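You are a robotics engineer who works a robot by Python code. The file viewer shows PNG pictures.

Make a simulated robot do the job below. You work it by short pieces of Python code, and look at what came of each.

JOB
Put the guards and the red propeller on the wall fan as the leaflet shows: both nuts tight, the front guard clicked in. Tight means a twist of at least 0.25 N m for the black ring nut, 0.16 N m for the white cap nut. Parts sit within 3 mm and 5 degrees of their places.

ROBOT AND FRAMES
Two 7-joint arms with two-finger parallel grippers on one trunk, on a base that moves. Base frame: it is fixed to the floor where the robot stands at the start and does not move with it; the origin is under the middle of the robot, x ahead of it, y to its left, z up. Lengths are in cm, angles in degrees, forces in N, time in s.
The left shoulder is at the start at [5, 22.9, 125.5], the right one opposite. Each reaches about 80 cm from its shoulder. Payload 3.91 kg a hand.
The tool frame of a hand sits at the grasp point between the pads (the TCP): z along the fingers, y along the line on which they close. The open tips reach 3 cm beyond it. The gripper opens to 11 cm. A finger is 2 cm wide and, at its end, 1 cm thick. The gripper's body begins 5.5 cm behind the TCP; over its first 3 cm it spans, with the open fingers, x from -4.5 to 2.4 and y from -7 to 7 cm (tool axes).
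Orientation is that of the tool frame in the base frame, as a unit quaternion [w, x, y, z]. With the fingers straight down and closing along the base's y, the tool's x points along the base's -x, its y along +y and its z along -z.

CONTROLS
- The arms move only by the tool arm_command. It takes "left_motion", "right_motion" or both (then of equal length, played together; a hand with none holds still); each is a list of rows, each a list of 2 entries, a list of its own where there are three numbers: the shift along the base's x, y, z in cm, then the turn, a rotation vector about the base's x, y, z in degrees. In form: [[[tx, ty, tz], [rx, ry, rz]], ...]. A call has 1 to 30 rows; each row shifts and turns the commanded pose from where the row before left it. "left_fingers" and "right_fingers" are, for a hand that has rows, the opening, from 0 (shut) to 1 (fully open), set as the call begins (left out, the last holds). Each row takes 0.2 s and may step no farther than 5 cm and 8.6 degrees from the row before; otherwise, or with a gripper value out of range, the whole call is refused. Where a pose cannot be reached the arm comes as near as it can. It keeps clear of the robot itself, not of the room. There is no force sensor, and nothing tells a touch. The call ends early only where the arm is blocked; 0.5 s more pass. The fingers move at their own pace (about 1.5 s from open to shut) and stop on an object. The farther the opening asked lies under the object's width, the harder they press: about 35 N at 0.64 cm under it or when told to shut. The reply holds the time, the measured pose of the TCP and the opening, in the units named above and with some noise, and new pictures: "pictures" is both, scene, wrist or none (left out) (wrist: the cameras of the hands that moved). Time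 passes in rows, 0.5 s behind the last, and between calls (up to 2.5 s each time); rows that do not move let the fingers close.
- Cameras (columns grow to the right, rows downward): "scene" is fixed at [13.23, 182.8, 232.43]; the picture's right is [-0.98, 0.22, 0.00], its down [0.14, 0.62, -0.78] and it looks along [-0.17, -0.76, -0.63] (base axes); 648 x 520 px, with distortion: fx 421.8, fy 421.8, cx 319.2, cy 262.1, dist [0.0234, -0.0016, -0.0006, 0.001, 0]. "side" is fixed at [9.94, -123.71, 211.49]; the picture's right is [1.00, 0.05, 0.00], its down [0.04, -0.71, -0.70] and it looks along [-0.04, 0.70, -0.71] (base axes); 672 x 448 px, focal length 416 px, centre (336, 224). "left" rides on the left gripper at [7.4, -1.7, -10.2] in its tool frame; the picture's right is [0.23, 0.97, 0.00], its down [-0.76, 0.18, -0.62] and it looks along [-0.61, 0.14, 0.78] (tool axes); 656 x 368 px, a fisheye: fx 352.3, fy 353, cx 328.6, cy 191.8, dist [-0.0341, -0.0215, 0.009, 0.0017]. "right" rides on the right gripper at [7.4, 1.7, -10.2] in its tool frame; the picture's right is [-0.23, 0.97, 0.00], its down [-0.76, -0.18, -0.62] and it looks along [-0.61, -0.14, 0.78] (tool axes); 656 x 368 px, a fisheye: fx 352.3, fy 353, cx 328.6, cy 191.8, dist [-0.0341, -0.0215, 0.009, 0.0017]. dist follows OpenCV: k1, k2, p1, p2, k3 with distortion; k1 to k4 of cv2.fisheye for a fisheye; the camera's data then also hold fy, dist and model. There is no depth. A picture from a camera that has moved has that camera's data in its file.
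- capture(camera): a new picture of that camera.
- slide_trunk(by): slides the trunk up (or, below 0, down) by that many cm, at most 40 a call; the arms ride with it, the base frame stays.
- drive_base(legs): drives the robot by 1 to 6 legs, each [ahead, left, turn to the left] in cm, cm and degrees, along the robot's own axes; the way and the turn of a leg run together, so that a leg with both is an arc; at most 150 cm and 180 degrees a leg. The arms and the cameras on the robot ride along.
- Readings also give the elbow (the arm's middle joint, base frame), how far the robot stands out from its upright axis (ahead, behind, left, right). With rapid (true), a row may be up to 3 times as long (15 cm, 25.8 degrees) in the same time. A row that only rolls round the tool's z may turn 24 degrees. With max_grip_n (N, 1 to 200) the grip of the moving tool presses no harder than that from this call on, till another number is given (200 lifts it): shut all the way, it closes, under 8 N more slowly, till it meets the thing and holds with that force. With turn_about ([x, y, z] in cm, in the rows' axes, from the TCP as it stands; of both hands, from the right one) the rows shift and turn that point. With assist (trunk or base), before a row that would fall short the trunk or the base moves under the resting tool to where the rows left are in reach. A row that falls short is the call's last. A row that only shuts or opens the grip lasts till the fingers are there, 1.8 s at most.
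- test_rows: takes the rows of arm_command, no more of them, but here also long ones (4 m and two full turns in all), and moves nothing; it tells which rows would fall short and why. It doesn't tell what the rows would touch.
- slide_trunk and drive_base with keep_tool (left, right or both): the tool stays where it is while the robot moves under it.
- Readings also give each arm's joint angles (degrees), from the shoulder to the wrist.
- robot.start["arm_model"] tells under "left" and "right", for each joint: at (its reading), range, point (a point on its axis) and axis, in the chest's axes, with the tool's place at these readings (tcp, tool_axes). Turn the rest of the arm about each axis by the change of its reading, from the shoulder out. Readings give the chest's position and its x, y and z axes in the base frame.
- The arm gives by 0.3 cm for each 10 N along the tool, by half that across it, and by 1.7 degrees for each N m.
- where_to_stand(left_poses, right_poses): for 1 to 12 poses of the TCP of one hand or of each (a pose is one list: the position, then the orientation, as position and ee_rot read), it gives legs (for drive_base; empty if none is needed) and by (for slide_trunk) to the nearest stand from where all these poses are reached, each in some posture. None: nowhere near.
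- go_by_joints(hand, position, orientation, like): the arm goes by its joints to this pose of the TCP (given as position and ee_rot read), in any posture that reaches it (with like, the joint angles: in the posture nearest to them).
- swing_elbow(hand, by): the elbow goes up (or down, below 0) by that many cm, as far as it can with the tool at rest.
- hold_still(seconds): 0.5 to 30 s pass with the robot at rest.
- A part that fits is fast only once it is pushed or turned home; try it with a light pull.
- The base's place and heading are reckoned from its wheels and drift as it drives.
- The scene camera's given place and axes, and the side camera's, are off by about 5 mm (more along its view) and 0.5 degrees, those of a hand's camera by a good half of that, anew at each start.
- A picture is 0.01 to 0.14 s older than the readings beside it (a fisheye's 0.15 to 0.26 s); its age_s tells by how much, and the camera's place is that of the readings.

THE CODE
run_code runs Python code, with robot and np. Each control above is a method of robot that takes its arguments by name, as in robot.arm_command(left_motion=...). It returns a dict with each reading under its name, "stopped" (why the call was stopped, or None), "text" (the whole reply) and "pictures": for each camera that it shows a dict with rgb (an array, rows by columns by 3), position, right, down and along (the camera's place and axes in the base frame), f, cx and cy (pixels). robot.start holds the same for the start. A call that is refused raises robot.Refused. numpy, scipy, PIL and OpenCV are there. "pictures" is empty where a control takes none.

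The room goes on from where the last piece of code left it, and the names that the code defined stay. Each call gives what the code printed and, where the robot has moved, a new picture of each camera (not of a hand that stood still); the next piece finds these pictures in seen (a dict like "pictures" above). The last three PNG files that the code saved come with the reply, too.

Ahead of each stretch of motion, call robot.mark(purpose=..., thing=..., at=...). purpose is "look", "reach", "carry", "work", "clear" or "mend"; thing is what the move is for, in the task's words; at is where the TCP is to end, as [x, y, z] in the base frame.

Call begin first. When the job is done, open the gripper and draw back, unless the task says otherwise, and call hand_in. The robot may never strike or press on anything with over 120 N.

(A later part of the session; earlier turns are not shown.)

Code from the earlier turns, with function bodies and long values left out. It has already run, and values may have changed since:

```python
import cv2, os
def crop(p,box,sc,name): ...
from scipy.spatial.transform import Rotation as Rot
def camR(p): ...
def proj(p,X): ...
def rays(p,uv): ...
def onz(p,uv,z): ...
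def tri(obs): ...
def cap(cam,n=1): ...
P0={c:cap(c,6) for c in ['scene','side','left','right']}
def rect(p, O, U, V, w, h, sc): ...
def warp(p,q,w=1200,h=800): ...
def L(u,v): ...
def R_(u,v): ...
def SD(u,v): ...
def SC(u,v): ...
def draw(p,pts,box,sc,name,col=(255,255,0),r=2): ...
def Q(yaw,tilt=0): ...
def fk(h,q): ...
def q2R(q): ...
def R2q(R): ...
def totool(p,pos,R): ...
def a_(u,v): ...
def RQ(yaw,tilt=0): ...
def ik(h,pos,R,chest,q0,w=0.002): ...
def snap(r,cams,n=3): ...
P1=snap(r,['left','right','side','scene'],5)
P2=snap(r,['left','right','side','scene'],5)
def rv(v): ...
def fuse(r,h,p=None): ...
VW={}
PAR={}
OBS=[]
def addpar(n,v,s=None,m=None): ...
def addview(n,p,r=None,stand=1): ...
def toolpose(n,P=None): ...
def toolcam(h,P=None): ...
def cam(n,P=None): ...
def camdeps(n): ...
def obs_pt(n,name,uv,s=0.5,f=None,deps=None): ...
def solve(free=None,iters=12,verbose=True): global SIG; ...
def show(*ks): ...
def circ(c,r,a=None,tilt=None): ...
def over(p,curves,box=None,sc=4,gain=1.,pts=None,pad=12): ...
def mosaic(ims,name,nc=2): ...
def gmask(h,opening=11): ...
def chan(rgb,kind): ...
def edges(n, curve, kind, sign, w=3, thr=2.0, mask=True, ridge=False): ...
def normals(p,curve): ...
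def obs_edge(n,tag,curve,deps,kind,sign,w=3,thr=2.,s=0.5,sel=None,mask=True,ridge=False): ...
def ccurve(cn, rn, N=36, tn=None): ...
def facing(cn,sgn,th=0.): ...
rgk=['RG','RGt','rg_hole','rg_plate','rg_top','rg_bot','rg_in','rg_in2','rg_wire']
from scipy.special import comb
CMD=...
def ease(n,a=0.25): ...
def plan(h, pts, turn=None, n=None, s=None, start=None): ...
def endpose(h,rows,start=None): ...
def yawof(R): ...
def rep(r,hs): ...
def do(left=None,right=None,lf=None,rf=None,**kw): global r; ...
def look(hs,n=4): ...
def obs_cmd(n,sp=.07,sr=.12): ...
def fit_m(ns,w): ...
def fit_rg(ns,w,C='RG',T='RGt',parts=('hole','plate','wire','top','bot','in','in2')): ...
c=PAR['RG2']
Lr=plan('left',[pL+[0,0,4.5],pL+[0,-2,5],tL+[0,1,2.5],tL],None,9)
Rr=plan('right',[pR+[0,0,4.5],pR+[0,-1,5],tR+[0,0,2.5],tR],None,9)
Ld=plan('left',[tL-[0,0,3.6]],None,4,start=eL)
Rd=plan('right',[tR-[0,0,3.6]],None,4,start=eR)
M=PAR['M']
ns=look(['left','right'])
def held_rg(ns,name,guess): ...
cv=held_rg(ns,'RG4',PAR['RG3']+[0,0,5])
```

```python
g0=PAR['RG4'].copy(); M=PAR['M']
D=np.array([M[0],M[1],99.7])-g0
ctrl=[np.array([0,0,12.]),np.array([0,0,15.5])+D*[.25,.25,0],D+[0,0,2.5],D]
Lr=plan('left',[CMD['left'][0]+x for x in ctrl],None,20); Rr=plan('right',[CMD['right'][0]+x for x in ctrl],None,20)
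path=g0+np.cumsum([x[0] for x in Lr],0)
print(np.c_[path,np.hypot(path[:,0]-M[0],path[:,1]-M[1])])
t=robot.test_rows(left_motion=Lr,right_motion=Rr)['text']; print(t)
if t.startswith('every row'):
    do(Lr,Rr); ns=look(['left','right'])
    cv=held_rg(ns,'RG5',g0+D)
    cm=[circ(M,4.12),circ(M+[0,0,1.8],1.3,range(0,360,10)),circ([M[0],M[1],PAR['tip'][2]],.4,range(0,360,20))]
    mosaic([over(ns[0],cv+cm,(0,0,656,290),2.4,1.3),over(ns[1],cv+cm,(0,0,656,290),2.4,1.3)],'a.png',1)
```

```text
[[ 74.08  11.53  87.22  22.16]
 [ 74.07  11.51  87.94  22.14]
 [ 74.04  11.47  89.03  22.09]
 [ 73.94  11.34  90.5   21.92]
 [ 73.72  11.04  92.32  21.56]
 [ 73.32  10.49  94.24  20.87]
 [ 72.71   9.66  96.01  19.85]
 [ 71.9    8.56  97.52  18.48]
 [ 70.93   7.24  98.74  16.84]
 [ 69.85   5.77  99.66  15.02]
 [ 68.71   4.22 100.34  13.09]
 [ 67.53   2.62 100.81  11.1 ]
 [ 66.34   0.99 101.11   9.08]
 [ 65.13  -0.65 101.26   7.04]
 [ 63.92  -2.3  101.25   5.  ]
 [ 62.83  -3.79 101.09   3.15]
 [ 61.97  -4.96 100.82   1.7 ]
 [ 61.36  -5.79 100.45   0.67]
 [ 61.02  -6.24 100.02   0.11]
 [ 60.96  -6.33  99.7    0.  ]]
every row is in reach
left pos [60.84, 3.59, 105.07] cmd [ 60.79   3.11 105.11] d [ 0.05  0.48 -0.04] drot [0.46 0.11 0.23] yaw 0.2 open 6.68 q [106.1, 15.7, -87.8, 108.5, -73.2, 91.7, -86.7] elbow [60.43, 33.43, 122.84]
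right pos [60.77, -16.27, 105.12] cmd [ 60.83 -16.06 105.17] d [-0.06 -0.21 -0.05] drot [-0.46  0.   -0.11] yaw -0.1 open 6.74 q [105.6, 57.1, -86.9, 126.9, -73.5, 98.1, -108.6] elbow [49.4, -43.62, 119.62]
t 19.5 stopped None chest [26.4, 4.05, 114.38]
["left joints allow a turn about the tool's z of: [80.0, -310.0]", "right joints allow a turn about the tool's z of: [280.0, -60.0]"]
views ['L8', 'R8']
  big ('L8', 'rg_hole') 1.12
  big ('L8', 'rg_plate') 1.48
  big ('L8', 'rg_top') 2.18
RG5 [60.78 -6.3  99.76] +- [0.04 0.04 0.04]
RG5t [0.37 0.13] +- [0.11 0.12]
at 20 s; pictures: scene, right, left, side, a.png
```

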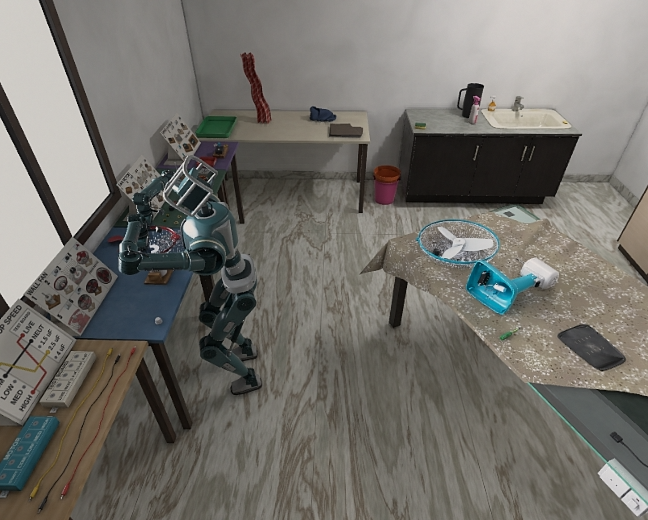

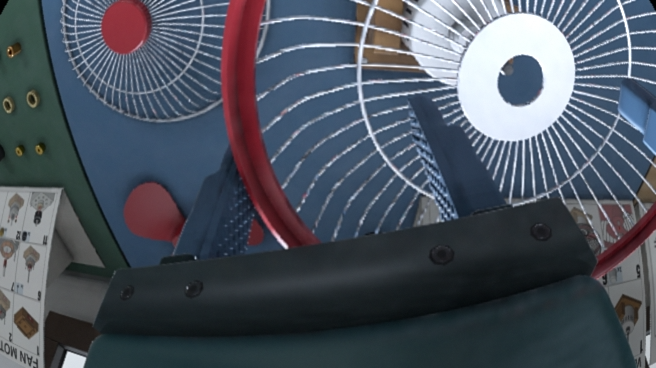

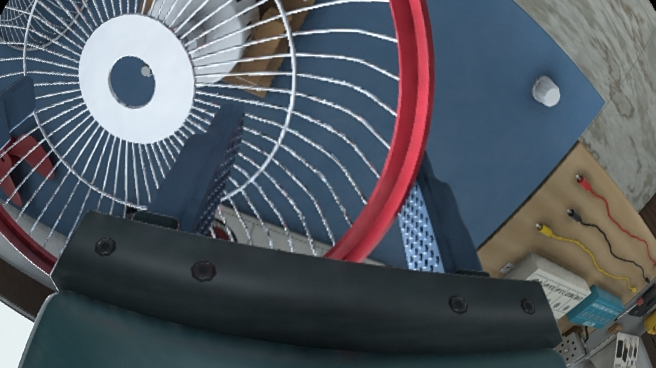

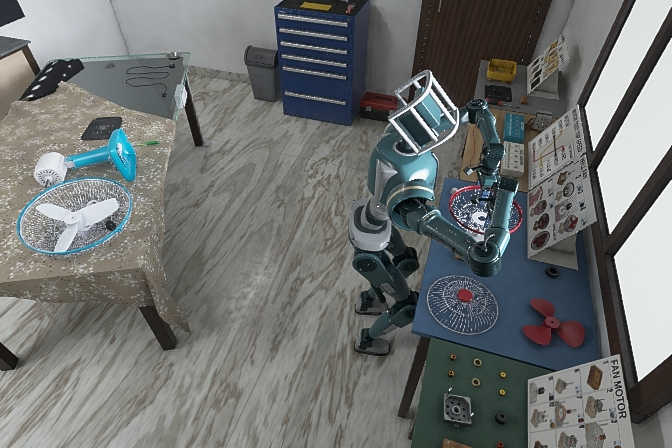

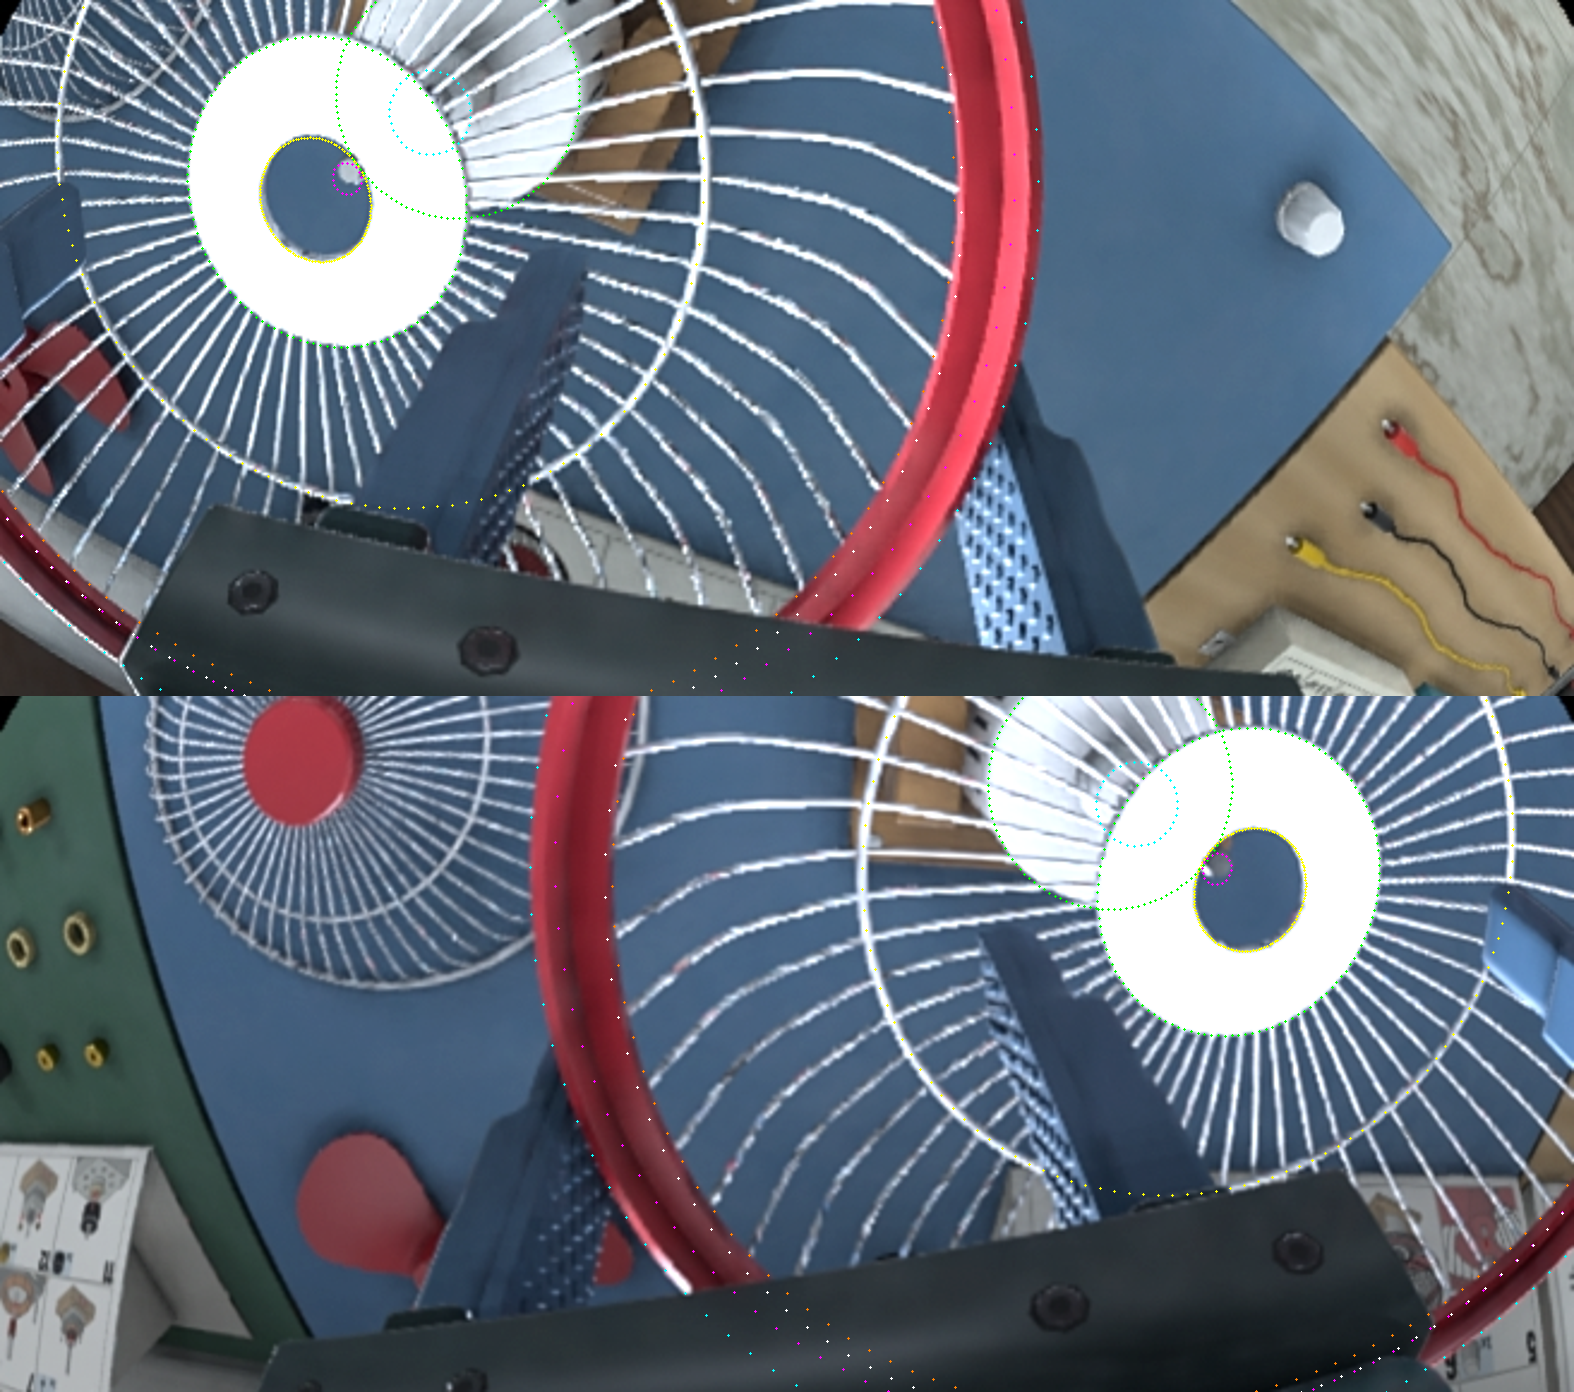

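```python
def zoom(p,c,hw=14,sc=26,gain=1.,curves=(),grid=True):
    if isinstance(p,str): p=cam(p)
    x0,y0=int(round(c[0]))-hw,int(round(c[1]))-hw
    im=over(p,list(curves),(x0,y0,x0+2*hw,y0+2*hw),sc,gain)
    if grid:
        st=5 if hw<=30 else 10 if hw<=70 else 20
        for x in range((x0//st+1)*st,x0+2*hw,st):
            X=int((x+.5-x0)*sc); cv2.line(im,(X,0),(X,10),(255,255,0),1); cv2.putText(im,str(x),(X-14,24),0,.45,(255,255,0),1)
        for y in range((y0//st+1)*st,y0+2*hw,st):
            Y=int((y+.5-y0)*sc); cv2.line(im,(0,Y),(10,Y),(255,255,0),1); cv2.putText(im,str(y),(12,Y+5),0,.45,(255,255,0),1)
    return im
X,e=tri([(cam('L8'),a_(349,172)),(cam('R8'),a_(1219,170))]); print(X,e,X-PAR['RG5'])
mosaic([zoom('L8',(145,71),curves=[circ(X,.3,range(0,360,20))]),zoom('R8',(507,70),curves=[circ(X,.3,range(0,360,20))])],'a.png')
```

```text
[60.83 -6.3  97.97] [array([-0.1,  0.8]), array([-0.1, -0.8])] [ 0.05  0.   -1.8 ]
at 20 s; pictures: a.png
```

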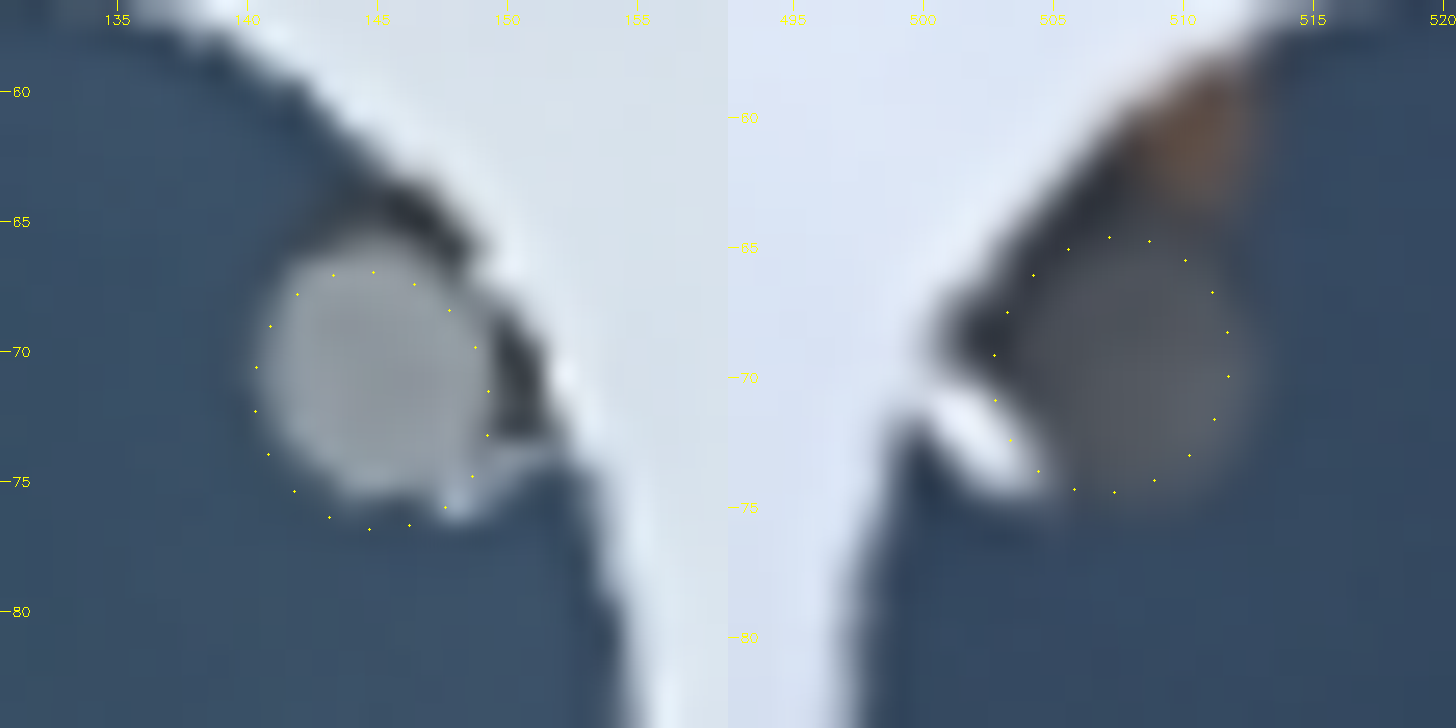

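```python
obs_pt('L8','tip',[144.8,70.4],.4); obs_pt('R8','tip',[508.2,70.9],.4)
obs_pt('R8','sf_',a_(874,841-696),.7); obs_pt('L8','cnp',a_(1451,245),.7); obs_pt('R8','g1',a_(80,933-696),.7); obs_pt('R8','g2',a_(21,947-696),.7)
solve(); show('tip','M','RG5','v_L8','v_R8')
d=PAR['tip']-PAR['RG5']; d[2]=93.5-PAR['RG5'][2]; print(d)
do(plan('left',[CMD['left'][0]+d],None,7),plan('right',[CMD['right'][0]+d],None,7)); ns=look(['left','right'])
cv=held_rg(ns,'RG6',PAR['RG5']+d); M=PAR['M']
cm=[circ(M+[0,0,1.8],1.3,range(0,360,10)),circ(M+[0,0,2.3],.65,range(0,360,15)),circ([M[0],M[1],PAR['tip'][2]],.3,range(0,360,20))]
mosaic([zoom(n,proj(cam(n),PAR['RG6']+[0,0,1.5])[0],65,6,1,cv[:1]+cm) for n in ns],'a.png')
```

```text
big ('side', 'BL') 1.55
  big ('R1', 'gd') 1.27
  big ('L8', 'rg_hole') 1.21
  big ('L8', 'rg_plate') 1.56
  big ('L8', 'rg_top') 2.25
  big ('L8', 'tip') 1.64
tip [60.91 -6.31 98.03] +- [0.09 0.03 0.13]
M [60.93 -6.32 90.76] +- [0.09 0.03 0.14]
RG5 [60.82 -6.34 99.77] +- [0.09 0.03 0.13]
v_L8 [ 0.13 -0.03  0.07 -0.02 -0.06 -0.  ] +- [0.04 0.03 0.04 0.06 0.07 0.07]
v_R8 [-0.04 -0.04 -0.02 -0.03  0.03  0.01] +- [0.04 0.03 0.04 0.06 0.07 0.06]
[ 0.08  0.02 -6.27]
left pos [60.82, 3.69, 98.79] cmd [60.87  3.14 98.83] d [-0.05  0.55 -0.04] drot [0.46 0.11 0.23] yaw 0.2 open 6.66 q [100.1, 15.6, -93.3, 111.0, -81.0, 86.4, -85.1] elbow [61.33, 33.56, 119.82]
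right pos [60.92, -16.35, 98.77] cmd [ 60.92 -16.04  98.9 ] d [ 0.   -0.31 -0.13] drot [-0.34 -0.11 -0.  ] yaw 0.0 open 6.73 q [97.6, 58.2, -91.2, 129.5, -83.7, 91.8, -108.5] elbow [49.54, -44.05, 116.7]
t 21.4 stopped None chest [26.39, 4.05, 114.38]
["left joints allow a turn about the tool's z of: [80.0, -310.0]", "right joints allow a turn about the tool's z of: [280.0, -60.0]"]
views ['L9', 'R9']
RG6 [60.81 -6.31 93.47] +- [0.04 0.04 0.04]
RG6t [0.47 0.  ] +- [0.1 0.1]
at 21 s; pictures: scene, right, left, side, a.png
```

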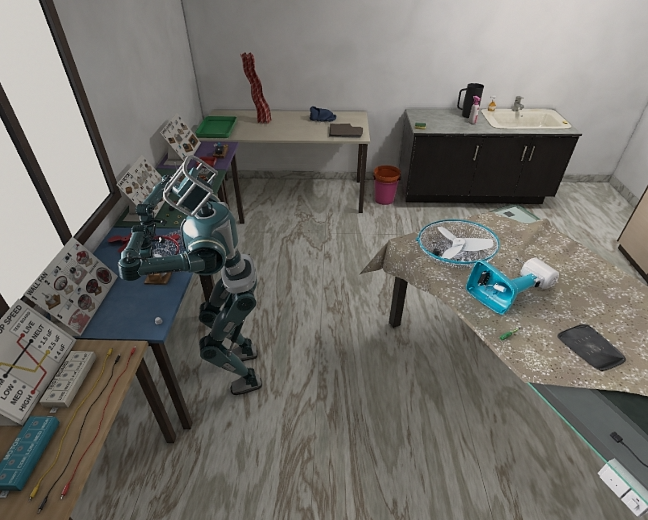

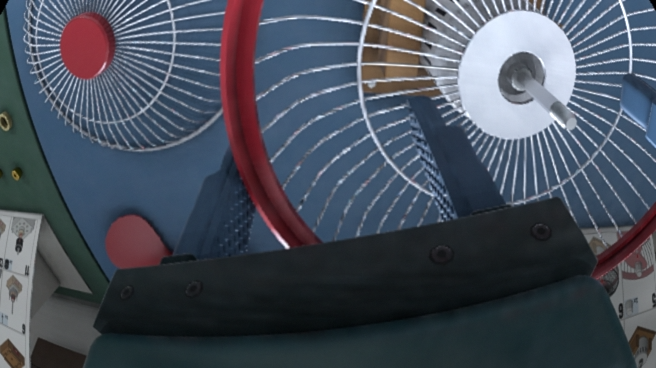

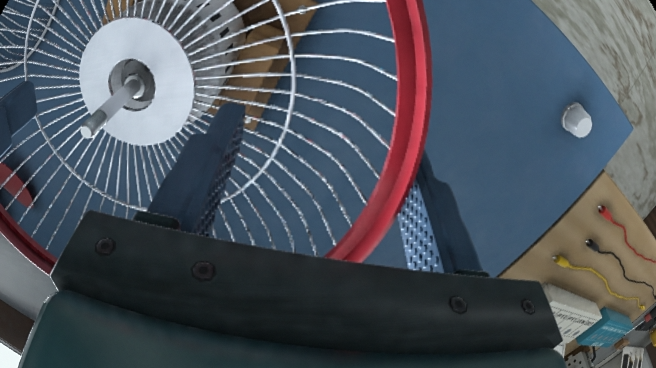

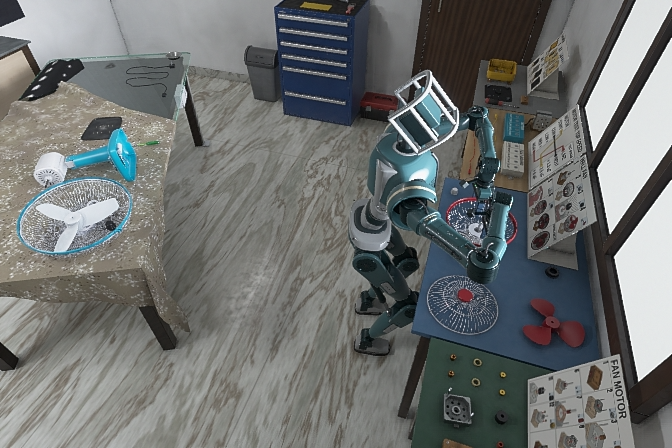

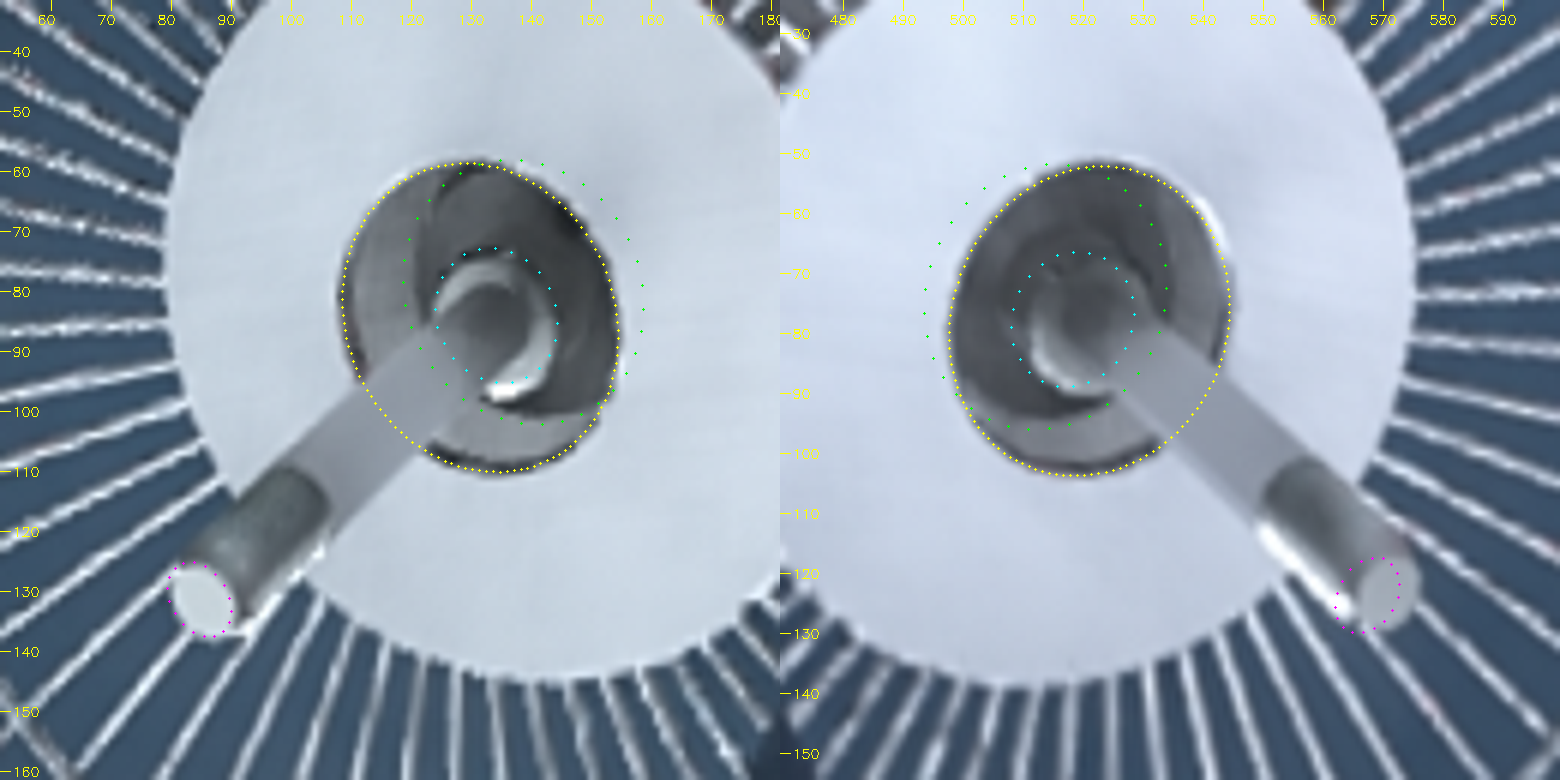

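```python
print('tip',tri([(cam('L9'),[85.3,131.8]),(cam('R9'),[571,123.8])]))
print('collar',tri([(cam('L9'),[133.5,86.4]),(cam('R9'),[521,79.3])]))
print('thread start',tri([(cam('L9'),[99.5,117]),(cam('R9'),[557,109])]))
print(PAR['RG6'])
obs_pt('L9','tip',[85.3,131.8],.4); obs_pt('R9','tip',[571,123.8],.4)
addpar('collar',[0,92.9]); 
for n,uv in (('L9',[133.5,86.4]),('R9',[521,79.3])): obs_pt(n,'collar',uv,.6,f=lambda P:np.array([P['tip'][0],P['tip'][1],P['collar'][1]]),deps=['tip','collar'])
OBS.append(dict(tag=('axis','M'),deps=['M','tip'],fun=lambda P:(P['M'][:2]-P['tip'][:2])/.01,s=.01,c=100))
obs_pt('R9','sf_',[371,84.5],.7); obs_pt('L9','cnp',[633.5,127],.7)
solve(); show('tip','M','collar','RG6','v_L9','v_R9','he_left','he_right')
```

```text
tip (array([60.87, -6.2 , 98.14]), [array([-0. ,  0.2]), array([-0. , -0.2])])
collar (array([60.96, -6.25, 93.25]), [array([ 0. , -0.3]), array([0.1, 0.3])])
thread start (array([60.84, -6.19, 96.89]), [array([ 0., -0.]), array([0., 0.])])
[60.81 -6.31 93.47]
  big ('side', 'BL') 1.55
  big ('R1', 'gd') 1.27
  big ('L8', 'rg_hole') 1.24
  big ('L8', 'rg_plate') 1.57
  big ('L8', 'rg_top') 2.29
  big ('L8', 'tip') 1.68
tip [60.89 -6.28 98.09] +- [0.09 0.03 0.13]
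M [60.89 -6.29 90.83] +- [0.09 0.03 0.14]
collar [ 0.   93.29] +- [100.     0.13]
RG6 [60.79 -6.37 93.46] +- [0.09 0.03 0.13]
v_L9 [ 0.01 -0.07 -0.03 -0.03 -0.02 -0.02] +- [0.03 0.03 0.03 0.06 0.06 0.06]
v_R9 [-0.01 -0.04 -0.06 -0.    0.04 -0.  ] +- [0.03 0.03 0.04 0.06 0.06 0.07]
he_left [-0.01  0.25  0.24 -0.14  0.02 -0.24] +- [0.08 0.02 0.12 0.05 0.08 0.07]
he_right [-0.14 -0.05 -0.07  0.22 -0.17  0.37] +- [0.08 0.02 0.12 0.05 0.08 0.06]
at 21 s; pictures: none, as the robot has not moved
```

```python
d=np.array([0.09,0.09,-2.65])
cp=[np.array([0.09,0.09,-0.1]),np.array([0.09,0.09,-0.3]),d]
do(plan('left',[CMD['left'][0]+x for x in cp],None,7),plan('right',[CMD['right'][0]+x for x in cp],None,7)); ns=look(['left','right'])
cv=held_rg(ns,'RG7',PAR['RG6']+[0.09,0.09,-2.4]); M=PAR['M']
cm=[circ(M+[0,0,1.8],1.25,range(0,360,10)),circ([M[0],M[1],93.29],.6,range(0,360,15)),circ([M[0],M[1],PAR['tip'][2]],.3,range(0,360,20))]
mosaic([zoom(n,proj(cam(n),PAR['RG7']+[0,0,2.5])[0],70,5.5,1,cv[:1]+cm) for n in ns],'a.png')
for n in ns: print(VW[n]['tcp']-VW[n]['cmd'][0],toolpose(n)[0]-VW[n]['cmd'][0])
```

```text
left pos [60.94, 3.66, 96.17] cmd [60.96  3.23 96.18] d [-0.02  0.43 -0.01] drot [ 0.57 -0.    0.23] yaw 0.2 open 6.69 q [97.7, 15.3, -96.3, 111.2, -84.6, 84.0, -84.9] elbow [61.6, 33.75, 118.59]
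right pos [61.03, -16.23, 96.21] cmd [ 61.01 -15.95  96.25] d [ 0.02 -0.28 -0.04] drot [-0.46 -0.11 -0.11] yaw -0.1 open 6.73 q [96.2, 57.9, -95.7, 129.6, -88.0, 87.9, -108.2] elbow [49.81, -44.06, 116.45]
t 23.2 stopped None chest [26.4, 4.09, 114.71]
["left joints allow a turn about the tool's z of: [80.0, -260.0]", "right joints allow a turn about the tool's z of: [280.0, -60.0]"]
views ['L10', 'R10']
RG7 [60.93 -6.32 90.95] +- [0.04 0.04 0.04]
RG7t [0.2  0.01] +- [0.1 0.1]
[-0.03  0.47 -0.03] [-0.01  0.46  0.01]
[ 0.1  -0.35  0.  ] [ 0.08 -0.33 -0.03]
at 23 s; pictures: scene, right, left, side, a.png
```

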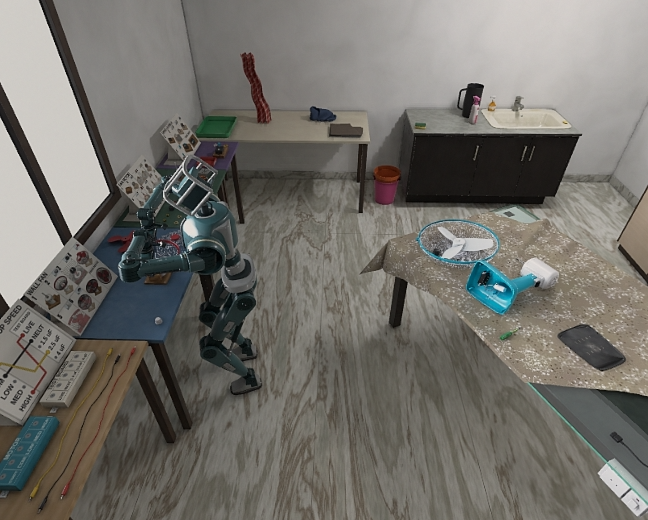

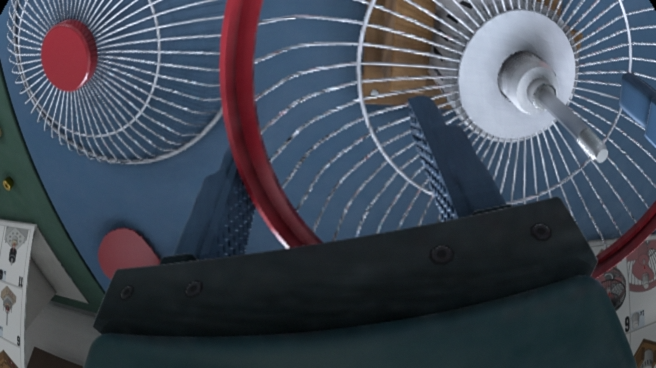

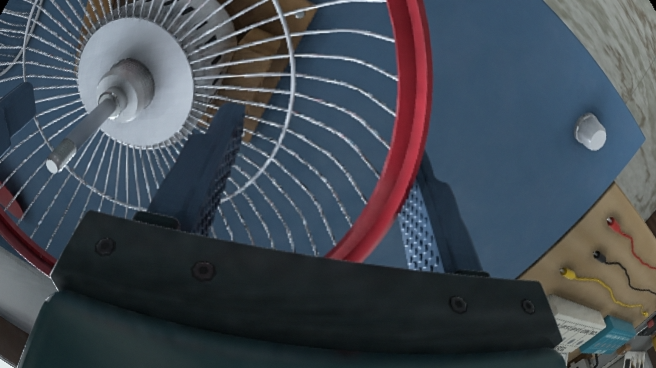

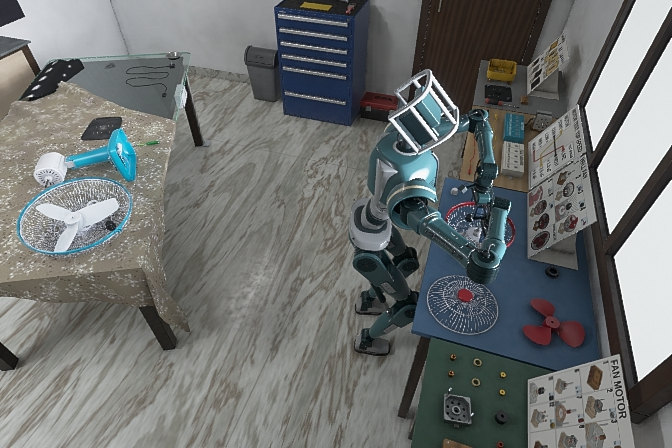

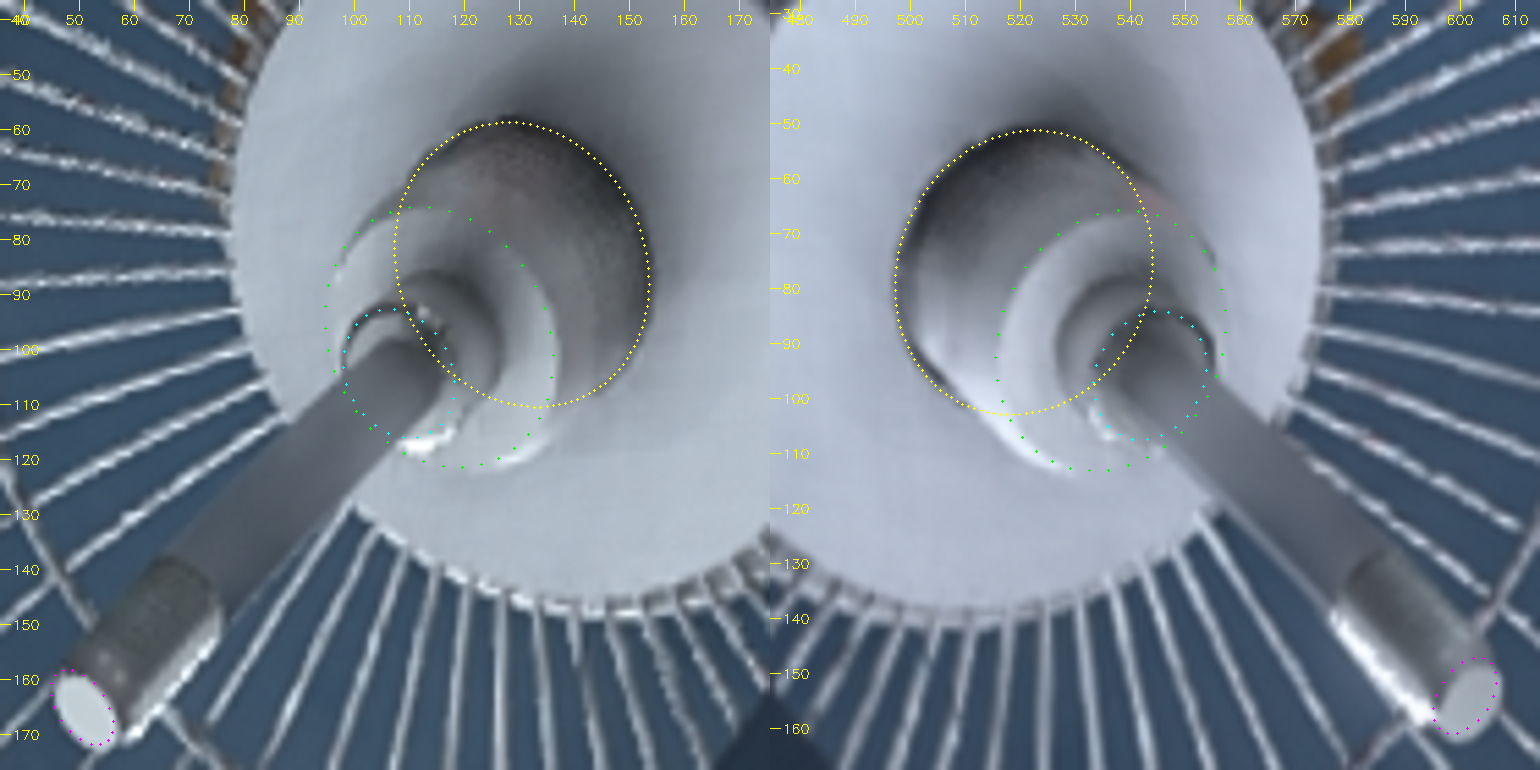

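```python
obs_pt('L10','tip',[51,165.5],.4); obs_pt('R10','tip',[602.3,155.3],.4)
robot.mark(purpose='work',thing='rear guard',at=[61,3.6,96.1])
d=np.array([0,0,-0.3])
do(plan('left',[CMD['left'][0]+d],None,2),plan('right',[CMD['right'][0]+d],None,2)); ns=look(['left','right'])
cv=held_rg(ns,'RG8',PAR['RG7']); M=PAR['M']
mosaic([zoom(n,proj(cam(n),PAR['RG7']+[0,0,2.5])[0],70,5.5,1,cv[:1]+cm) for n in ns],'a.png')
for n in ns: print(VW[n]['tcp']-VW[n]['cmd'][0],toolpose(n)[0]-VW[n]['cmd'][0])
```

```text
left pos [60.99, 3.65, 96.07] cmd [60.96  3.23 95.88] d [0.03 0.42 0.19] drot [ 0.69 -0.23  0.23] yaw 0.2 open 6.7 q [97.6, 15.3, -96.5, 110.9, -84.7, 84.0, -85.1] elbow [61.55, 33.52, 118.07]
right pos [61.0, -16.26, 96.0] cmd [ 61.01 -15.95  95.95] d [-0.01 -0.31  0.05] drot [-0.57 -0.11 -0.23] yaw -0.2 open 6.75 q [96.0, 57.7, -95.9, 129.4, -88.3, 87.9, -108.1] elbow [49.71, -43.64, 116.52]
t 24.0 stopped None chest [26.47, 4.04, 114.56]
["left joints allow a turn about the tool's z of: [80.0, -260.0]", "right joints allow a turn about the tool's z of: [280.0, -60.0]"]
views ['L11', 'R11']
RG8 [60.97 -6.38 90.9 ] +- [0.04 0.04 0.04]
RG8t [0.09 0.04] +- [0.1 0.1]
[0.07 0.38 0.16] [0.06 0.39 0.21]
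[ 0.08 -0.39  0.14] [ 0.09 -0.4   0.08]
at 24 s; pictures: scene, side, a.png
```

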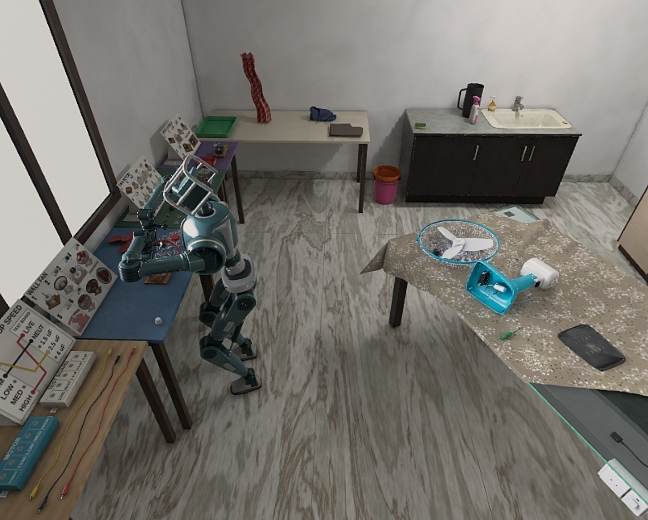

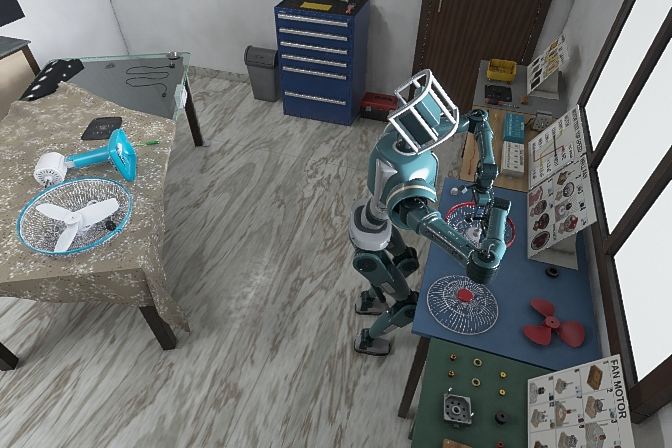

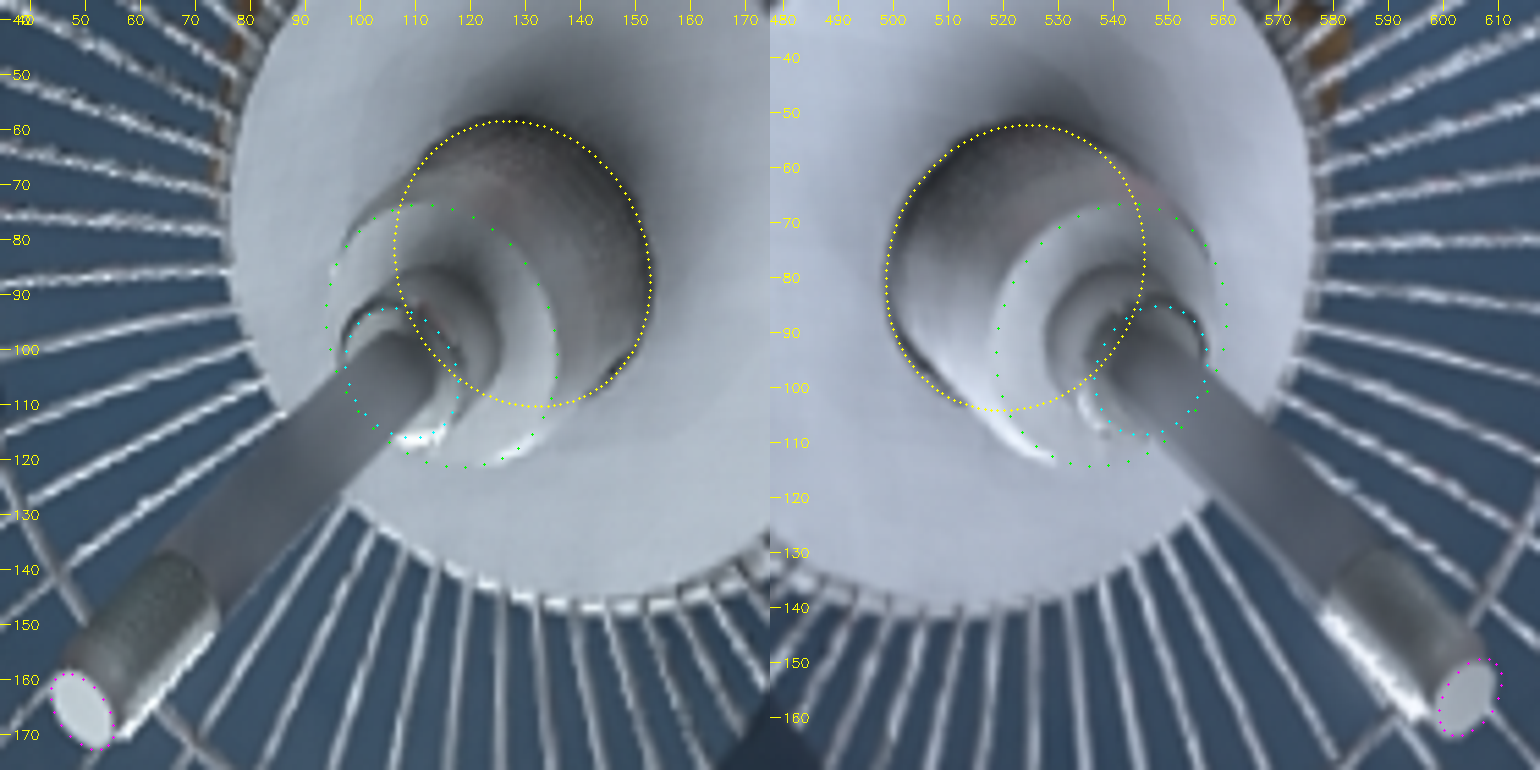

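```python
obs_pt('L11','tip',[49.5,165.3],.4); obs_pt('R11','tip',[604.2,156.7],.4)
addpar('RN',[90.06,-17.0,83.2]); addpar('rn_hole',[1.3,0],[1,.001]); addpar('rn_top',[2.25,0],[1,.001]); addpar('rn_bot',[2.3,-1.4],[.3,.5])
def fit_rn(ns,w,C='RN'):
    for n in ns:
        s=.5 if n[0] in 'LR' else .8
        obs_edge(n,'rn_top',ccurve(C,'rn_top',24),[C,'rn_top'],'B',1,w,sel=facing(C,-1,.05),s=s)
        obs_edge(n,'rn_bot',ccurve(C,'rn_bot',24),[C,'rn_bot'],'B',1,w,sel=facing(C,1,.05),s=s)
        obs_edge(n,'rn_hole',ccurve(C,'rn_hole',24),[C,'rn_hole'],'R',1,w,sel=facing(C,-1,.05),s=s,thr=1.5)
rnk=['RN','rn_hole','rn_top','rn_bot']
for w in (3,2): fit_rn(['R1','R2','side'],w); solve(rnk,verbose=False)
solve(); show(*rnk,'tip','M','BR','TR','BL')
cv=[ccurve('RN',k,36)(PAR,0) for k in rnk[1:]]
mosaic([zoom(n,proj(cam(n),PAR['RN'])[0],22,11,2,cv) for n in ('R1','R2','side','L1','L2','R3')],'a.png',3)
u=PAR['TR']-PAR['BR']; u[2]=0; u/=np.linalg.norm(u); v=np.array([-u[1],u[0],0]); print(u,(PAR['RN']-PAR['BR'])@u,(PAR['RN']-PAR['BR'])@v)
def boxpts(t,R):
    return [np.array([t+R@[x,0,z] for z in np.arange(-20,-5,.5)]) for x in (-4.5,0,2.4)]
ims=[]
for n,pp in (('L0',P0),('L1',P1),('L2',P2)):
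    t,R=toolpose(n); p=dict(cam('side')); p['rgb']=pp['side']['rgb']
    ims.append(zoom(p,proj(p,t+[0,0,10])[0],38,7,1.3,boxpts(t,R),False))
mosaic(ims,'b.png',3)
```

```text
big ('side', 'BL') 1.57
  big ('R1', 'gd') 1.27
  big ('L8', 'rg_hole') 1.32
  big ('L8', 'rg_plate') 1.59
  big ('L8', 'rg_top') 2.39
  big ('L8', 'tip') 1.67
RN [ 90.58 -17.    83.14] +- [0.14 0.05 0.19]
rn_hole [1.41 0.  ] +- [0.04 0.  ]
rn_top [ 2.33 -0.  ] +- [0.04 0.  ]
rn_bot [ 2.54 -1.49] +- [0.05 0.1 ]
tip [60.89 -6.28 98.09] +- [0.09 0.02 0.12]
M [60.9  -6.29 90.83] +- [0.09 0.02 0.13]
BR [ 82.96 -10.02  82.17] +- [0.12 0.06 0.16]
TR [ 97.38 -13.82 108.18] +- [0.16 0.13 0.15]
BL [93.82 30.54 82.15] +- [0.18 0.09 0.26]
[ 0.97 -0.25  0.  ] 9.147924460181445 -4.810140249303125
at 24 s; pictures: a.png, b.png
```

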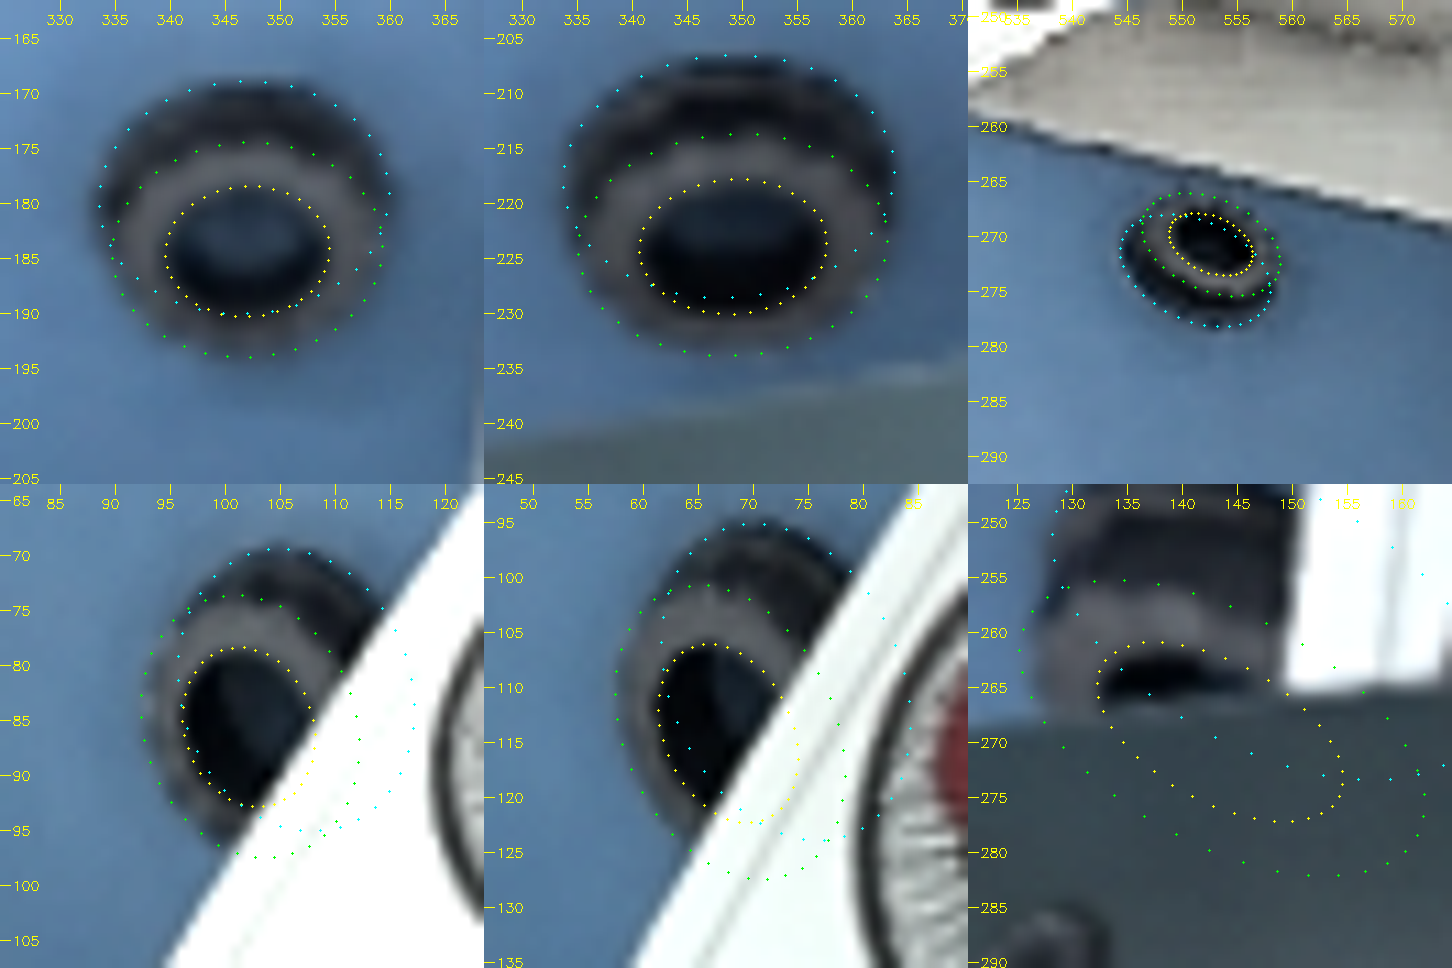

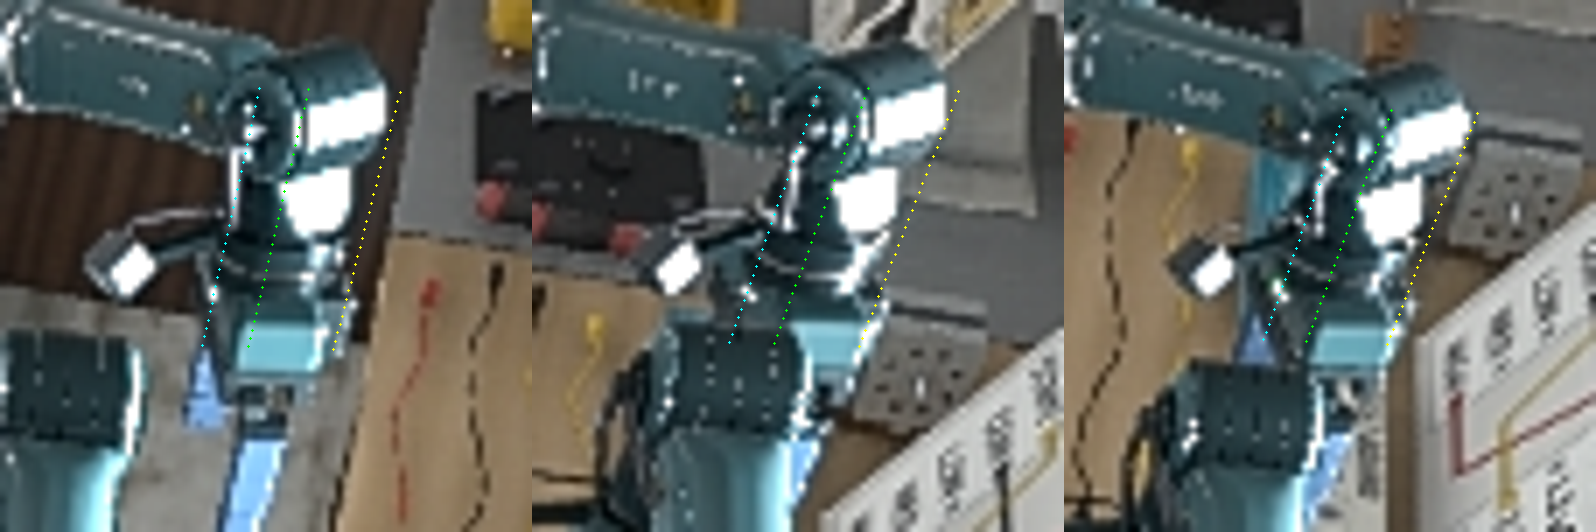

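```python
def rows_from(h,X,Rs,start=None):
    p,R=start or CMD[h]; rows=[]
    for x,Rn in zip(X,Rs):
        rows.append([(np.array(x)-p).round(4).tolist(),np.degrees(Rot.from_matrix(Rn@R.T).as_rotvec()).round(4).tolist()]); p,R=np.array(x),Rn
    return rows
def bez(C,s):
    C=np.array(C,float); d=len(C)-1; t=np.linspace(0,1,400); B=sum(comb(d,i)*(t**i*(1-t)**(d-i))[:,None]*C[i] for i in range(d+1))
    Ls=np.r_[0,np.cumsum(np.linalg.norm(np.diff(B,axis=0),axis=1))]+t*1e-9
    return np.stack([np.interp(s*Ls[-1],Ls,B[:,k]) for k in range(3)],1)
def lim(rows): return round(max(np.linalg.norm(x[0]) for x in rows),2),round(max(np.linalg.norm(x[1]) for x in rows),2)
robot.mark(purpose='clear',thing='rear guard',at=[61,-17.3,102])
Lr=[[[0,.3,.15],[0,0,0]],[[0,.5,.1],[0,0,0]],[[0,.45,.1],[0,0,0]],[[0,.1,.6],[0,0,0]],[[0,0,1.5],[0,0,0]],[[0,0,2],[0,0,0]],[[0,0,1.5],[0,0,0]]]
Rr=[[[x[0][0],-x[0][1],x[0][2]],[0,0,0]] for x in Lr]
do(Lr,Rr); ns=look(['left','right'])
for n in ns: obs_cmd(n)
cv=held_rg(ns,'RG9',PAR['RG8'])
mosaic([over(ns[0],cv+cm,(0,0,656,290),2.4,1),over(ns[1],cv+cm,(0,0,656,290),2.4,1)],'a.png',1)
```

```text
left pos [61.19, 4.51, 101.81] cmd [ 60.96   4.58 101.83] d [ 0.23 -0.07 -0.02] drot [ 0.11 -0.    0.23] yaw 0.2 open 6.47 q [102.5, 17.7, -90.7, 111.3, -77.8, 88.7, -86.7] elbow [60.96, 34.56, 120.96]
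right pos [61.03, -17.45, 101.75] cmd [ 61.01 -17.3  101.9 ] d [ 0.02 -0.15 -0.15] drot [ 0.   -0.11  0.23] yaw 0.2 open 6.54 q [101.8, 60.0, -89.9, 128.4, -79.0, 94.3, -111.1] elbow [48.51, -44.72, 118.02]
t 25.8 stopped None chest [26.41, 4.02, 114.77]
["left joints allow a turn about the tool's z of: [80.0, -310.0]", "right joints allow a turn about the tool's z of: [280.0, -60.0]"]
views ['L12', 'R12']
RG9 [60.91 -6.3  91.09] +- [0.04 0.03 0.04]
RG9t [ 0.12 -0.13] +- [0.1  0.13]
at 26 s; pictures: scene, right, left, side, a.png
```

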